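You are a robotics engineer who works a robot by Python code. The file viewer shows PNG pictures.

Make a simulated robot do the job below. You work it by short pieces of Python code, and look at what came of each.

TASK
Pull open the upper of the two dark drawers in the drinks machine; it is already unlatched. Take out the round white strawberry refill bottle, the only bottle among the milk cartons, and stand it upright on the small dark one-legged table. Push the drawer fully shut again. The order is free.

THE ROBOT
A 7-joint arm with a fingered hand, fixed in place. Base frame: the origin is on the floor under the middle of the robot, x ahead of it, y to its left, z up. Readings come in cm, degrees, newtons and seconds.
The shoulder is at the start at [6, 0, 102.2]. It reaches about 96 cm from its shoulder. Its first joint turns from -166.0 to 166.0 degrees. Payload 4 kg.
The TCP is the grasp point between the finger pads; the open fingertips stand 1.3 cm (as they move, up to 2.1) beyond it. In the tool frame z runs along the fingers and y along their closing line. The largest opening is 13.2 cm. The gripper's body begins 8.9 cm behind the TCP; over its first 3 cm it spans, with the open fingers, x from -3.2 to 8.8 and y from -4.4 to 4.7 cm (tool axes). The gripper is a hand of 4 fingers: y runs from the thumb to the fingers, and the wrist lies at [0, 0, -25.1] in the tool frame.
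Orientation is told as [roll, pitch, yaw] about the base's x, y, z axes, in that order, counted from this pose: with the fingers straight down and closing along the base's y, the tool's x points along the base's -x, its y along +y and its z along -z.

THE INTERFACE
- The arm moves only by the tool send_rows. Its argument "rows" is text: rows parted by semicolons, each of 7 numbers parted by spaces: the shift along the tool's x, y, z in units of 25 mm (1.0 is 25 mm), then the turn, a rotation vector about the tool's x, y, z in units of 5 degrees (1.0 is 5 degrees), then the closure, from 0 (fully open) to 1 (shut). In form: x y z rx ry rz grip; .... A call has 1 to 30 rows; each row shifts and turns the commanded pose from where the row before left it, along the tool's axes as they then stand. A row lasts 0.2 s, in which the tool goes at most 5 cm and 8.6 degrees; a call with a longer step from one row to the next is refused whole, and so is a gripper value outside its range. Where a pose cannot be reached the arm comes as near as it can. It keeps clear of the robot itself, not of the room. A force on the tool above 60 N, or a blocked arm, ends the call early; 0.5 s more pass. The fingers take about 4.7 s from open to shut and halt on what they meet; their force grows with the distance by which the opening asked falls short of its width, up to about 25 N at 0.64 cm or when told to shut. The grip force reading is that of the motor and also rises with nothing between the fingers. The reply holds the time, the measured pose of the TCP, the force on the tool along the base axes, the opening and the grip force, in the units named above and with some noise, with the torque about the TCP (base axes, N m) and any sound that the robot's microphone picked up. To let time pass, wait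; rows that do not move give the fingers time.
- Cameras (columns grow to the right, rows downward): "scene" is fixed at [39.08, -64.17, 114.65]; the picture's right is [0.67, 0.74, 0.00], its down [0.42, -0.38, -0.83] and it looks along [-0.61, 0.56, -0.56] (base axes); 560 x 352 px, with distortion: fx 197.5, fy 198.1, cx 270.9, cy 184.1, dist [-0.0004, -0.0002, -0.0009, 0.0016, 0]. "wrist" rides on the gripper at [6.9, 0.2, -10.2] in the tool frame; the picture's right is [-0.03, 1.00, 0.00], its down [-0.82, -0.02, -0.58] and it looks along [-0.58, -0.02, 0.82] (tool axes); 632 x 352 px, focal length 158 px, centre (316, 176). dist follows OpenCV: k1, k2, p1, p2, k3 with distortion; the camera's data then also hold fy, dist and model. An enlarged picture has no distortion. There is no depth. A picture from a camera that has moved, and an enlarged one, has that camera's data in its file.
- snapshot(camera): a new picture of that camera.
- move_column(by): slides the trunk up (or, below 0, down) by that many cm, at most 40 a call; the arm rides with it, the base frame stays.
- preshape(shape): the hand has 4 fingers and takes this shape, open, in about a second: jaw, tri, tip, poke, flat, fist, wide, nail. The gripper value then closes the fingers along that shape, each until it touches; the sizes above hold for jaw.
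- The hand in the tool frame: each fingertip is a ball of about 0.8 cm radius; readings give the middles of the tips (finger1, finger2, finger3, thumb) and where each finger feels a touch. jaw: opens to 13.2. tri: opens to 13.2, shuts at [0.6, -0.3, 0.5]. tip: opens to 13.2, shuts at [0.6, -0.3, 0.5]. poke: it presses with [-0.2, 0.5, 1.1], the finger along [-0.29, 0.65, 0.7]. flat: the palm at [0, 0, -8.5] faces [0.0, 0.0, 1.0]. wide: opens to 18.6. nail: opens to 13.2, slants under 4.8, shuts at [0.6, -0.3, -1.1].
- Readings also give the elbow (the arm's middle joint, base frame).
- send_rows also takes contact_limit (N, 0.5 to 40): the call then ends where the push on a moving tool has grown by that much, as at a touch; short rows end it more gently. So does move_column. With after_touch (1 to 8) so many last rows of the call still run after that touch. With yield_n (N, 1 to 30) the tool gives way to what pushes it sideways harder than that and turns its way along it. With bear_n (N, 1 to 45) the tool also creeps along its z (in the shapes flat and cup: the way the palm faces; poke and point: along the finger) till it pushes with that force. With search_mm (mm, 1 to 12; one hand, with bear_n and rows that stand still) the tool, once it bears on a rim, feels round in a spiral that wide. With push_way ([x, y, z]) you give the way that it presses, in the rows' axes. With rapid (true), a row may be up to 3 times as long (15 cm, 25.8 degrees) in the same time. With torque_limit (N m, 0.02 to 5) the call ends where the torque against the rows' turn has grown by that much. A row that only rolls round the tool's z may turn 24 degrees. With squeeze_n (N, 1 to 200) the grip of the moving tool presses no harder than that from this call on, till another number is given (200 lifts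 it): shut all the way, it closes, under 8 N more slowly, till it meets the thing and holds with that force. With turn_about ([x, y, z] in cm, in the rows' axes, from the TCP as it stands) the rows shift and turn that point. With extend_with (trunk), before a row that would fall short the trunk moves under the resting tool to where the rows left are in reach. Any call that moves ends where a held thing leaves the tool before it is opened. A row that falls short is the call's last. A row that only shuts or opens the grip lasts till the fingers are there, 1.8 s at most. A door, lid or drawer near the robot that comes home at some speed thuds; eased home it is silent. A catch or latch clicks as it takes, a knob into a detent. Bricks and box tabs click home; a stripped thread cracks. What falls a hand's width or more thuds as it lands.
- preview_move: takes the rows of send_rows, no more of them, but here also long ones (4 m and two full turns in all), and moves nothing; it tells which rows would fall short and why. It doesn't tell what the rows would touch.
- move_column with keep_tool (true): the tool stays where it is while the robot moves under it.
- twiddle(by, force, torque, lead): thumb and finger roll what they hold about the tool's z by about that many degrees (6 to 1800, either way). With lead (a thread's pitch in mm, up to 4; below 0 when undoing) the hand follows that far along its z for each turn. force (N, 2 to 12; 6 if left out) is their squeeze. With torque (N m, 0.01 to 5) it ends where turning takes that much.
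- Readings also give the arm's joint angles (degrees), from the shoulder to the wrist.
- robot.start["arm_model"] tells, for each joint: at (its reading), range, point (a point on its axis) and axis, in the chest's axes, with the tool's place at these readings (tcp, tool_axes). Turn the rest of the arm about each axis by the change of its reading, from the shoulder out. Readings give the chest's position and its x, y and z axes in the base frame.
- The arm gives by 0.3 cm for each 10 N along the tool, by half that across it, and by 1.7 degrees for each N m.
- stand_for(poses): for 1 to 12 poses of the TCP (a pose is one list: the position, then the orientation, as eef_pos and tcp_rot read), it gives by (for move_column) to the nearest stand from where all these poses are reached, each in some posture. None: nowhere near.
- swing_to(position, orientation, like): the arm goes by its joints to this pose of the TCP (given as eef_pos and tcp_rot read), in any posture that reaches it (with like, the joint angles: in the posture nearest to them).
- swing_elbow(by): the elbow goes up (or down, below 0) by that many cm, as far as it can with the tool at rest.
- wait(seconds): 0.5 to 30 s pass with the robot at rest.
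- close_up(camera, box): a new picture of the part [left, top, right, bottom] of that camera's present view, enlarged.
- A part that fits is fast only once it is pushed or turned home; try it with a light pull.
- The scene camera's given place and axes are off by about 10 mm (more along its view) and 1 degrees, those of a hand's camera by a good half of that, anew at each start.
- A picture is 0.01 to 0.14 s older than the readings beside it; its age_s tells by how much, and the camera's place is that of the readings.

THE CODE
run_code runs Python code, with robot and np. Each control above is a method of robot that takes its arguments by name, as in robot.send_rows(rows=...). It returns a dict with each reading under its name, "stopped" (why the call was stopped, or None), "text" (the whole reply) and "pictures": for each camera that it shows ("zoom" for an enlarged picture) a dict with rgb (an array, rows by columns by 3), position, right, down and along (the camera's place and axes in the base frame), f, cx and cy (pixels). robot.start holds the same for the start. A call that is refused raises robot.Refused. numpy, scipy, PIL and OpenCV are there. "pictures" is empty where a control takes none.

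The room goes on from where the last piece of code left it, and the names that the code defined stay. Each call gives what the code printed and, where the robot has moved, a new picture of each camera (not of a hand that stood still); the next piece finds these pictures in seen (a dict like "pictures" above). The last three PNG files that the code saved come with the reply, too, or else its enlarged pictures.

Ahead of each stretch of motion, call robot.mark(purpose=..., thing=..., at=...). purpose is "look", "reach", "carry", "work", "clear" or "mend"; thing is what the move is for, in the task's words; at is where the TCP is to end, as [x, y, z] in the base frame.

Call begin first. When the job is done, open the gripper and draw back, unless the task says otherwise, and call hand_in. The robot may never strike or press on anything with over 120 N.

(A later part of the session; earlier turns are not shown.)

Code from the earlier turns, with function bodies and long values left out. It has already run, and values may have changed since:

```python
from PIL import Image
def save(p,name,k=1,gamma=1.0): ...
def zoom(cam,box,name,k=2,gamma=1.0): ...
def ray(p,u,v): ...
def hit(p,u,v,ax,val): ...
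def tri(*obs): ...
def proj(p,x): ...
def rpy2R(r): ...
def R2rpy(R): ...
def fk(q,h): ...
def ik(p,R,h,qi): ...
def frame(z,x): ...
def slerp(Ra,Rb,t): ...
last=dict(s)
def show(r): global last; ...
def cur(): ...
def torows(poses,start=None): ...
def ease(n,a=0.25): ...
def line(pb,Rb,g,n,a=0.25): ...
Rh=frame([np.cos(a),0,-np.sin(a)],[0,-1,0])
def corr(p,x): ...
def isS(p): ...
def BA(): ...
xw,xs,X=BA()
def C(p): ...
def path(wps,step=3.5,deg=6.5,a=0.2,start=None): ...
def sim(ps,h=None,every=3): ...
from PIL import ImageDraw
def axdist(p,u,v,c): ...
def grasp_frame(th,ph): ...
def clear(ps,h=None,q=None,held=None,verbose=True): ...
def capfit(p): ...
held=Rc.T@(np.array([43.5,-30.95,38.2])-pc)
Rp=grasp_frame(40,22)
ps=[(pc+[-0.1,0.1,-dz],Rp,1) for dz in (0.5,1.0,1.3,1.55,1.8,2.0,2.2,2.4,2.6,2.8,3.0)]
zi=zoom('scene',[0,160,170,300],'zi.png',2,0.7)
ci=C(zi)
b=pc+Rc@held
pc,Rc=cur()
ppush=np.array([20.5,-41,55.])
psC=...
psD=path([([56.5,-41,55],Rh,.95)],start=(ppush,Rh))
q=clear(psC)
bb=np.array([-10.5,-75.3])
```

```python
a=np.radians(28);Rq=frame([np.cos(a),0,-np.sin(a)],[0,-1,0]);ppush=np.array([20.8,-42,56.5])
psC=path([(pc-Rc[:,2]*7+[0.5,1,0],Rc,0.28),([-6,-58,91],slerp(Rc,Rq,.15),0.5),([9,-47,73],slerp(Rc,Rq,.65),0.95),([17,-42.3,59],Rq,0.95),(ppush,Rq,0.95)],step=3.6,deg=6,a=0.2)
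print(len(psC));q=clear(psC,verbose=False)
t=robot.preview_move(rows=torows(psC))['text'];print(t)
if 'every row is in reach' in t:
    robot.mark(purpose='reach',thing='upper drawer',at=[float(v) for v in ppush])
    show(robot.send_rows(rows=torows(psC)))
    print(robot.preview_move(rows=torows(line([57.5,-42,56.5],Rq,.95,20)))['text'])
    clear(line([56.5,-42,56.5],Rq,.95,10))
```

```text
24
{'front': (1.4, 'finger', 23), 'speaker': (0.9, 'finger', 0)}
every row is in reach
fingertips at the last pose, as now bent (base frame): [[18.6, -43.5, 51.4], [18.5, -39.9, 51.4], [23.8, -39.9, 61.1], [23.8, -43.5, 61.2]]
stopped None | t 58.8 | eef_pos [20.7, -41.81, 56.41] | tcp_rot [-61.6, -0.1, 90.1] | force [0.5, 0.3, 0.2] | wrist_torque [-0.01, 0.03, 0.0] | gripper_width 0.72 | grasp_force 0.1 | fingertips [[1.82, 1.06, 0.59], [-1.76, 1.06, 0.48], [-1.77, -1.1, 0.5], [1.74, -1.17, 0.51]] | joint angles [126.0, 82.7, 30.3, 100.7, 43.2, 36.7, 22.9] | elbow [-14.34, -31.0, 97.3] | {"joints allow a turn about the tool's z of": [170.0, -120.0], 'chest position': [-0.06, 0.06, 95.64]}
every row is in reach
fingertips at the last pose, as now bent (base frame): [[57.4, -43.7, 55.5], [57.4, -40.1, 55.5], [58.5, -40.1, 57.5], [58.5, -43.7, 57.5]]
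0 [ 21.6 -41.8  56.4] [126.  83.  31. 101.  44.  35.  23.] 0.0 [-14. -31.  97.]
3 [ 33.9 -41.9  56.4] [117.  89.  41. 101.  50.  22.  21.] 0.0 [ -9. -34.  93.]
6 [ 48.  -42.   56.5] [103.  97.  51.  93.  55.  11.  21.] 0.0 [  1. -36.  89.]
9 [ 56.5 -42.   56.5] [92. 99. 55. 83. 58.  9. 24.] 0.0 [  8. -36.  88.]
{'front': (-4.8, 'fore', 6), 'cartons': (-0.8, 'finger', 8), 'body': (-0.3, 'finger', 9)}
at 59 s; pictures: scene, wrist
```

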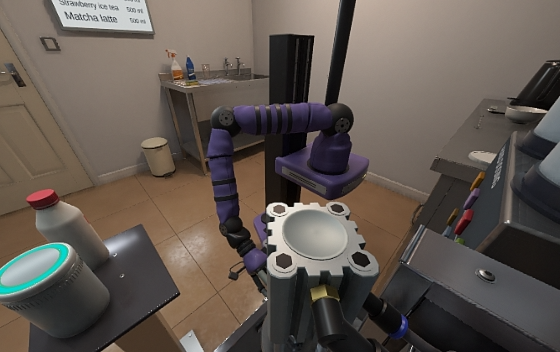

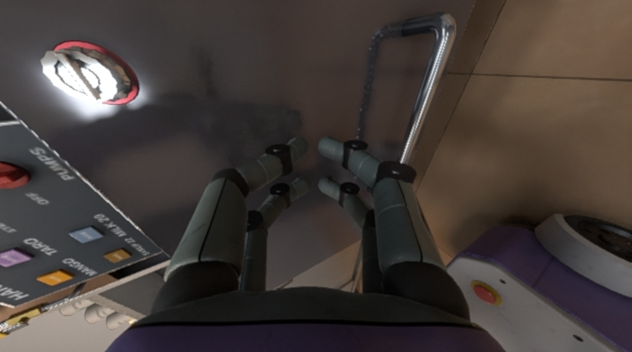

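```python
robot.mark(purpose='work',thing='upper drawer',at=[56.3,-42,56.5])
show(robot.send_rows(rows=torows(line([53.5,-42,56.5],Rq,.95,24,0.35))))
if not last['stopped']:
    pa=np.array([53.5,-42,56.5])
    show(robot.send_rows(rows=torows([(pa+[0.3*i,0,0],Rq,.95) for i in range(1,17)],start=(pa,Rq)),contact_limit=15))
    print(last['text'])
Wd=robot.snapshot(camera='wrist')['pictures']['wrist'];save(Wd,'wd.png',3,0.7)
```

```text
stopped None | t 63.9 | eef_pos [53.22, -41.89, 56.61] | tcp_rot [-62.0, -0.2, 89.8] | force [-5.0, 1.6, -0.8] | wrist_torque [0.0, -0.05, -0.07] | gripper_width 0.59 | grasp_force 0.1 | fingertips [[1.82, 1.06, 0.59], [-1.76, 1.06, 0.48], [-1.79, -1.21, 0.46], [1.87, -1.08, 0.51]] | joint angles [96.5, 97.9, 54.0, 87.6, 59.2, 8.6, 21.0] | elbow [4.82, -36.49, 88.47] | {'touch': [None, None, None, [1.72, -1.19, 1.43]], "joints allow a turn about the tool's z of": [160.0, -310.0], 'chest position': [-0.07, 0.07, 95.64]}
stopped stopped in row 14: the force on the tool changed by as much as was asked; the commanded pose now lies on the row's line, as far along as the tool got | t 67.1 | eef_pos [56.21, -41.97, 56.87] | tcp_rot [-62.3, -0.2, 89.5] | force [-9.4, 1.1, 0.4] | wrist_torque [-0.02, -0.05, -0.11] | gripper_width 0.53 | grasp_force 0.2 | fingertips [[1.82, 1.06, 0.59], [-1.74, 1.05, 0.62], [-1.77, -1.16, 0.45], [1.89, -1.03, 0.51]] | joint angles [92.7, 98.9, 55.6, 84.0, 60.0, 7.7, 21.8] | elbow [7.42, -36.61, 87.78] | {'touch': [None, None, None, [1.45, -1.24, 1.35]], "joints allow a turn about the tool's z of": [160.0, -310.0], 'chest position': [-0.07, 0.07, 95.63], 'heard': 'click', 'stopped in row 14': "the force on the tool changed by as much as was asked; the commanded pose now lies on the row's line, as far along as the tool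 got"}
t: 67.1
eef_pos: [56.21, -41.97, 56.87]
tcp_rot: [-62.3, -0.2, 89.5]
force: [-9.4, 1.1, 0.4]
wrist_torque: [-0.02, -0.05, -0.11]
gripper_width: 0.53
grasp_force: 0.2
shape: jaw
fingertips: [[1.82, 1.06, 0.59], [-1.74, 1.05, 0.62], [-1.77, -1.16, 0.45], [1.89, -1.03, 0.51]]
touch: [-, -, -, [1.45, -1.24, 1.35]]
joint angles: [92.7, 98.9, 55.6, 84.0, 60.0, 7.7, 21.8]
elbow: [7.42, -36.61, 87.78]
joints allow a turn about the tool's z of: [160.0, -310.0]
trunk travel left (down, up): [-40.2, 18.8]
chest position: [-0.07, 0.07, 95.63]
chest axes: [[1.0, -0.0001, 0.0003], [0.0001, 1.0, 0.0], [-0.0003, 0.0, 1.0]]
heard: click
stopped in row 14: the force on the tool changed by as much as was asked; the commanded pose now lies on the row's line, as far along as the tool got
at 67 s; pictures: scene, wrist, wd.png
```

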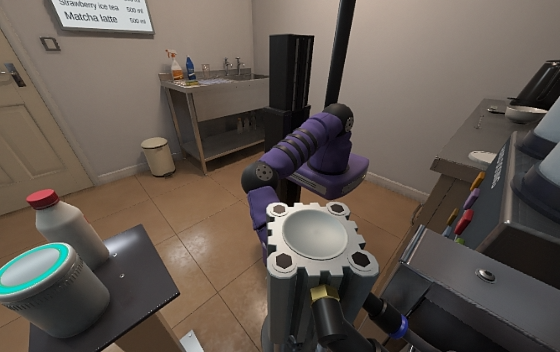

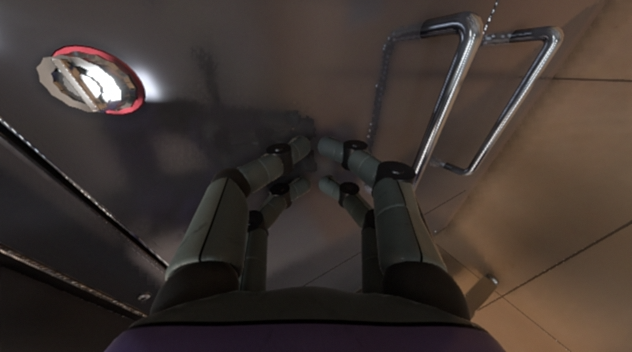

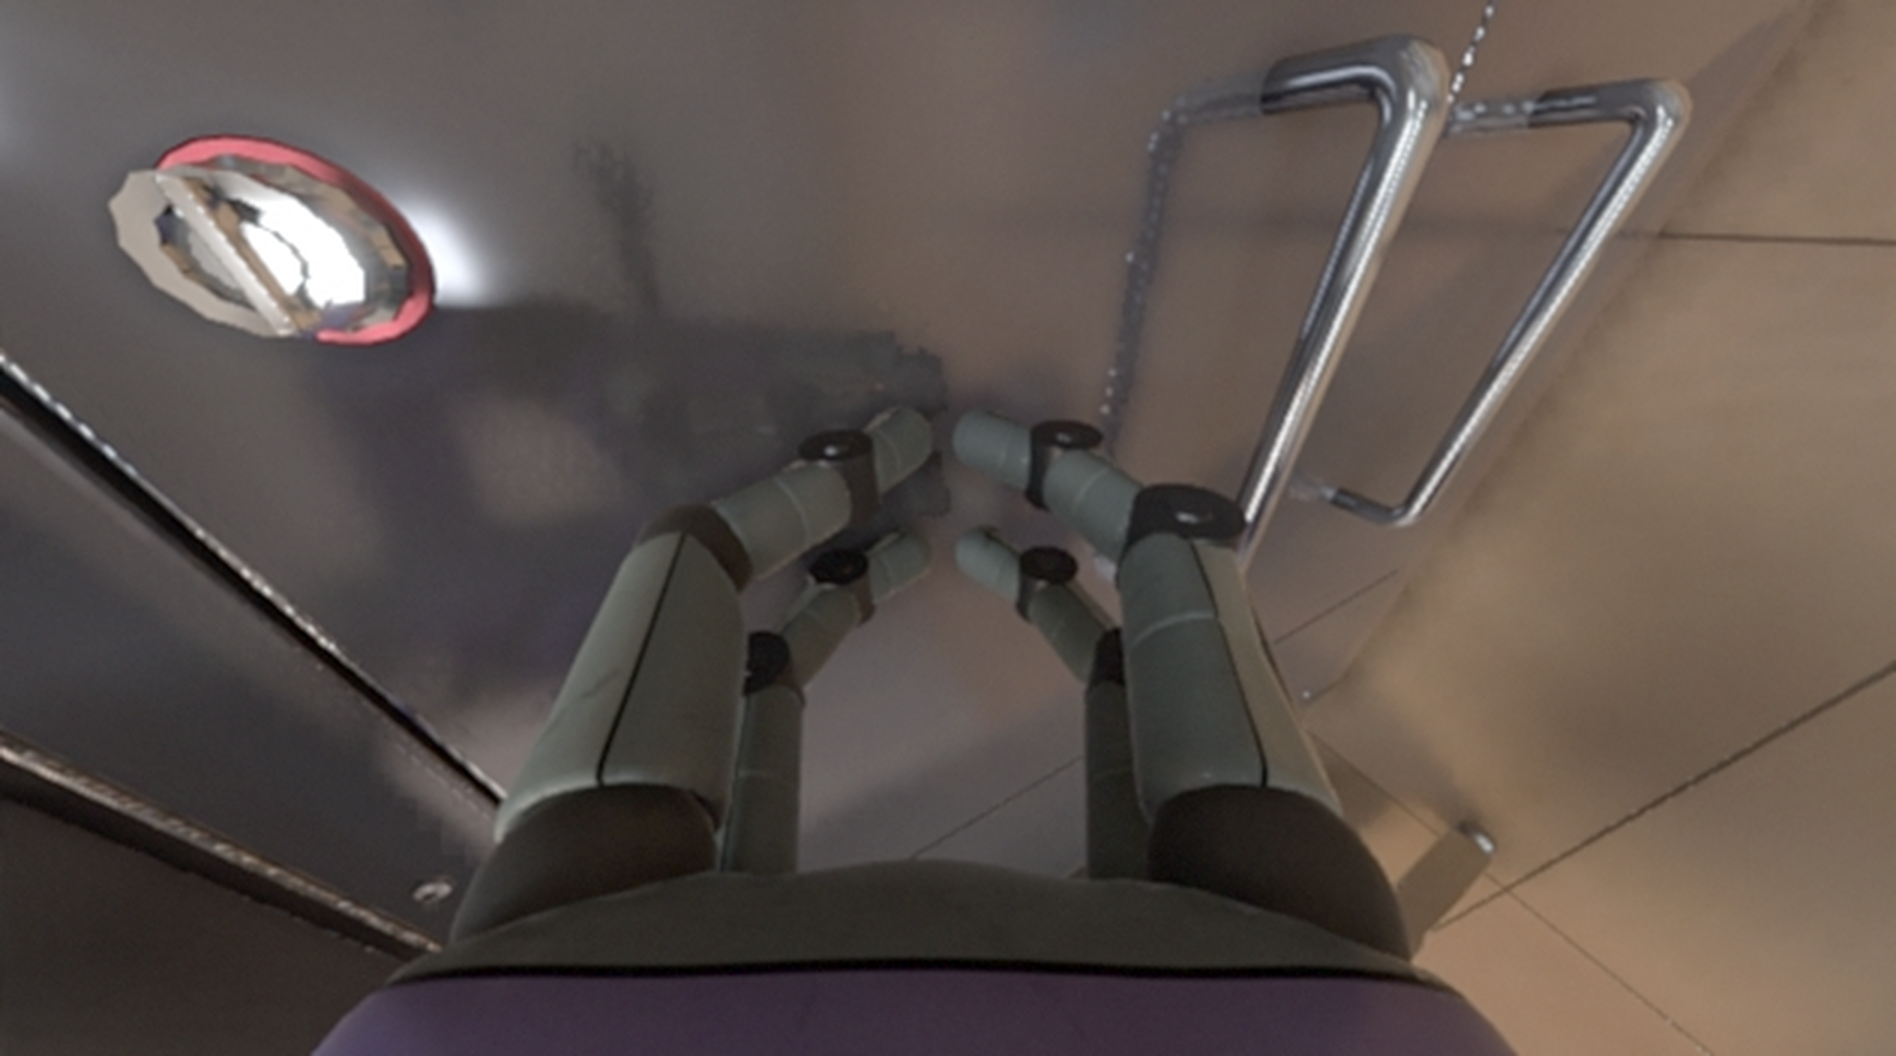

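```python
pe=np.array([40,-42,57.5])
robot.mark(purpose='clear',thing='upper drawer',at=[float(v) for v in pe])
ps=line(pe,Rq,0,12);ps=[(p,R,0.95 if i<3 else 0) for i,(p,R,g) in enumerate(ps)]
show(robot.send_rows(rows=torows(ps+[ps[-1]]*8)))
We=robot.snapshot(camera='wrist')['pictures']['wrist'];save(We,'we.png',3,0.7)
im=Image.open('we.png');d=ImageDraw.Draw(im)
for n in ('barL','barR','footL','cR','lock','screwR','lbarL'):
    u,v=proj(C(We),X[n])*3;d.ellipse([u-4,v-4,u+4,v+4],outline='lime')
im.save('we.png')
zk=zoom('scene',[0,170,200,345],'zk.png',2,0.7)
```

```text
stopped None | t 71.2 | eef_pos [40.23, -42.04, 57.31] | tcp_rot [-62.0, 0.3, 90.4] | force [1.0, 0.6, 0.6] | wrist_torque [0.01, 0.04, -0.03] | gripper_width 12.99 | grasp_force 0.1 | fingertips [[1.8, 7.34, 0.5], [-1.86, 7.4, 0.52], [-1.79, -7.41, 0.48], [1.88, -7.47, 0.57]] | joint angles [111.1, 91.0, 45.6, 99.1, 55.3, 16.6, 19.7] | elbow [-5.01, -35.22, 92.52] | {'mean force': [0.08, 0.12, -0.19], "joints allow a turn about the tool's z of": [160.0, -300.0], 'chest position': [-0.05, 0.06, 95.64]}
zk.png (350, 560, 3) {'position': array([ 39.08, -64.17, 114.65]), 'right': array([0.67, 0.74, 0.  ]), 'down': array([ 0.42, -0.38, -0.83]), 'along': array([-0.61,  0.56, -0.56]), 'f': 392.1, 'cx': 584.9, 'cy': 27.8, 'age_s': 0.098}
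at 71 s; pictures: scene, wrist, we.png, zk.png
```

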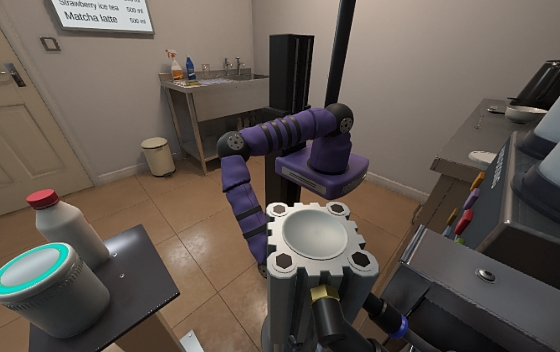

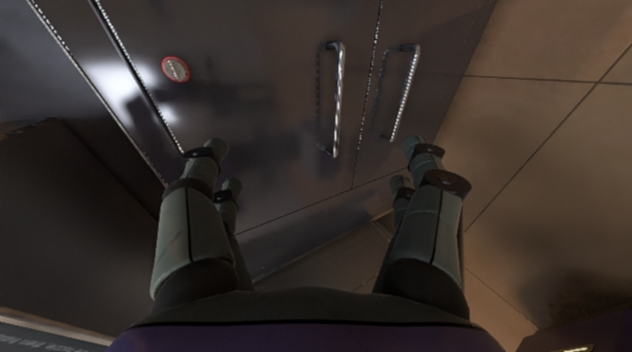

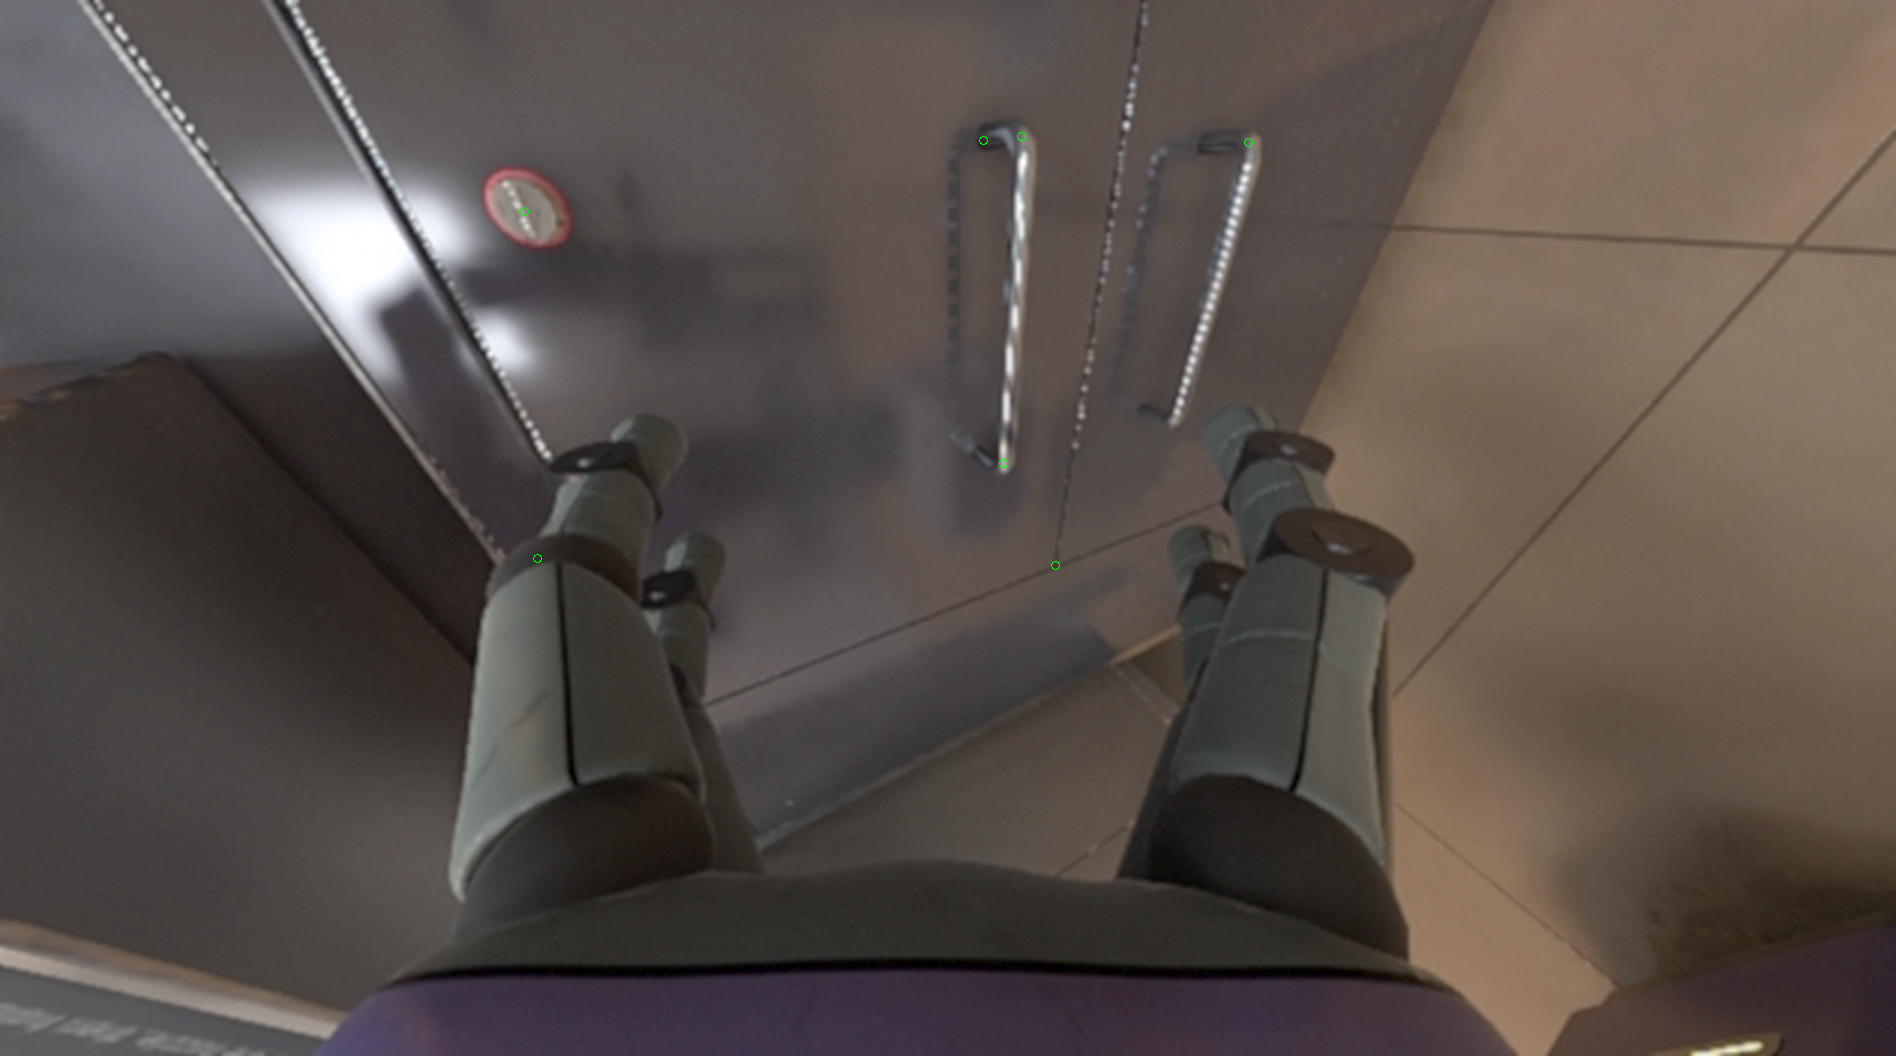

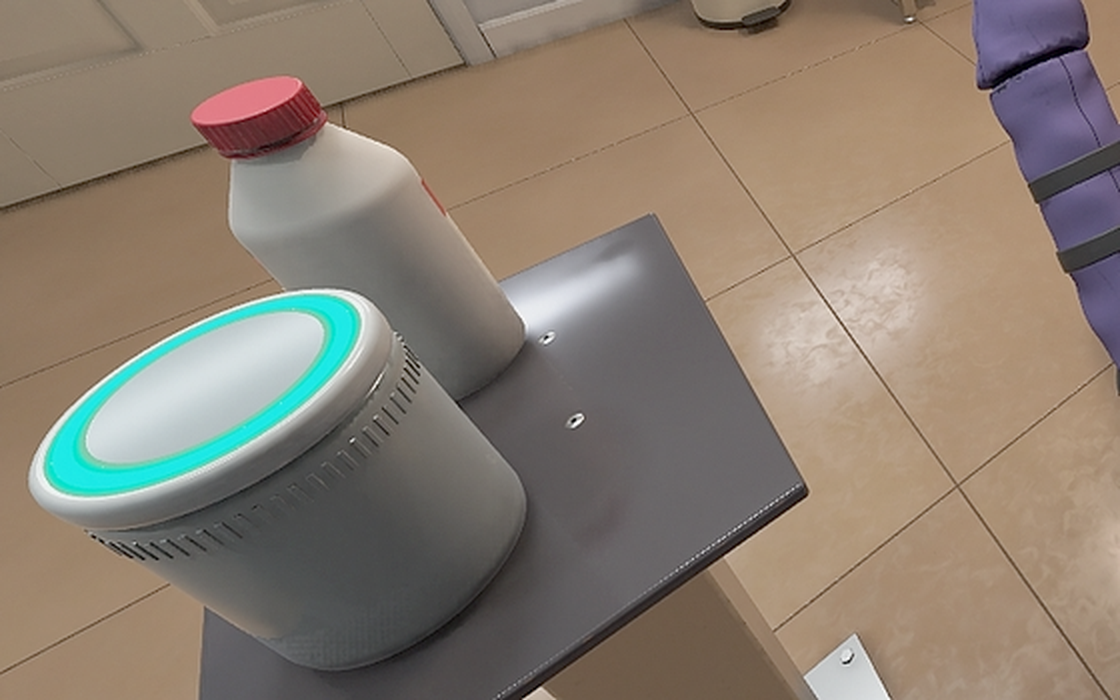

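Request:
hand_in()

```text
Handed in.
```

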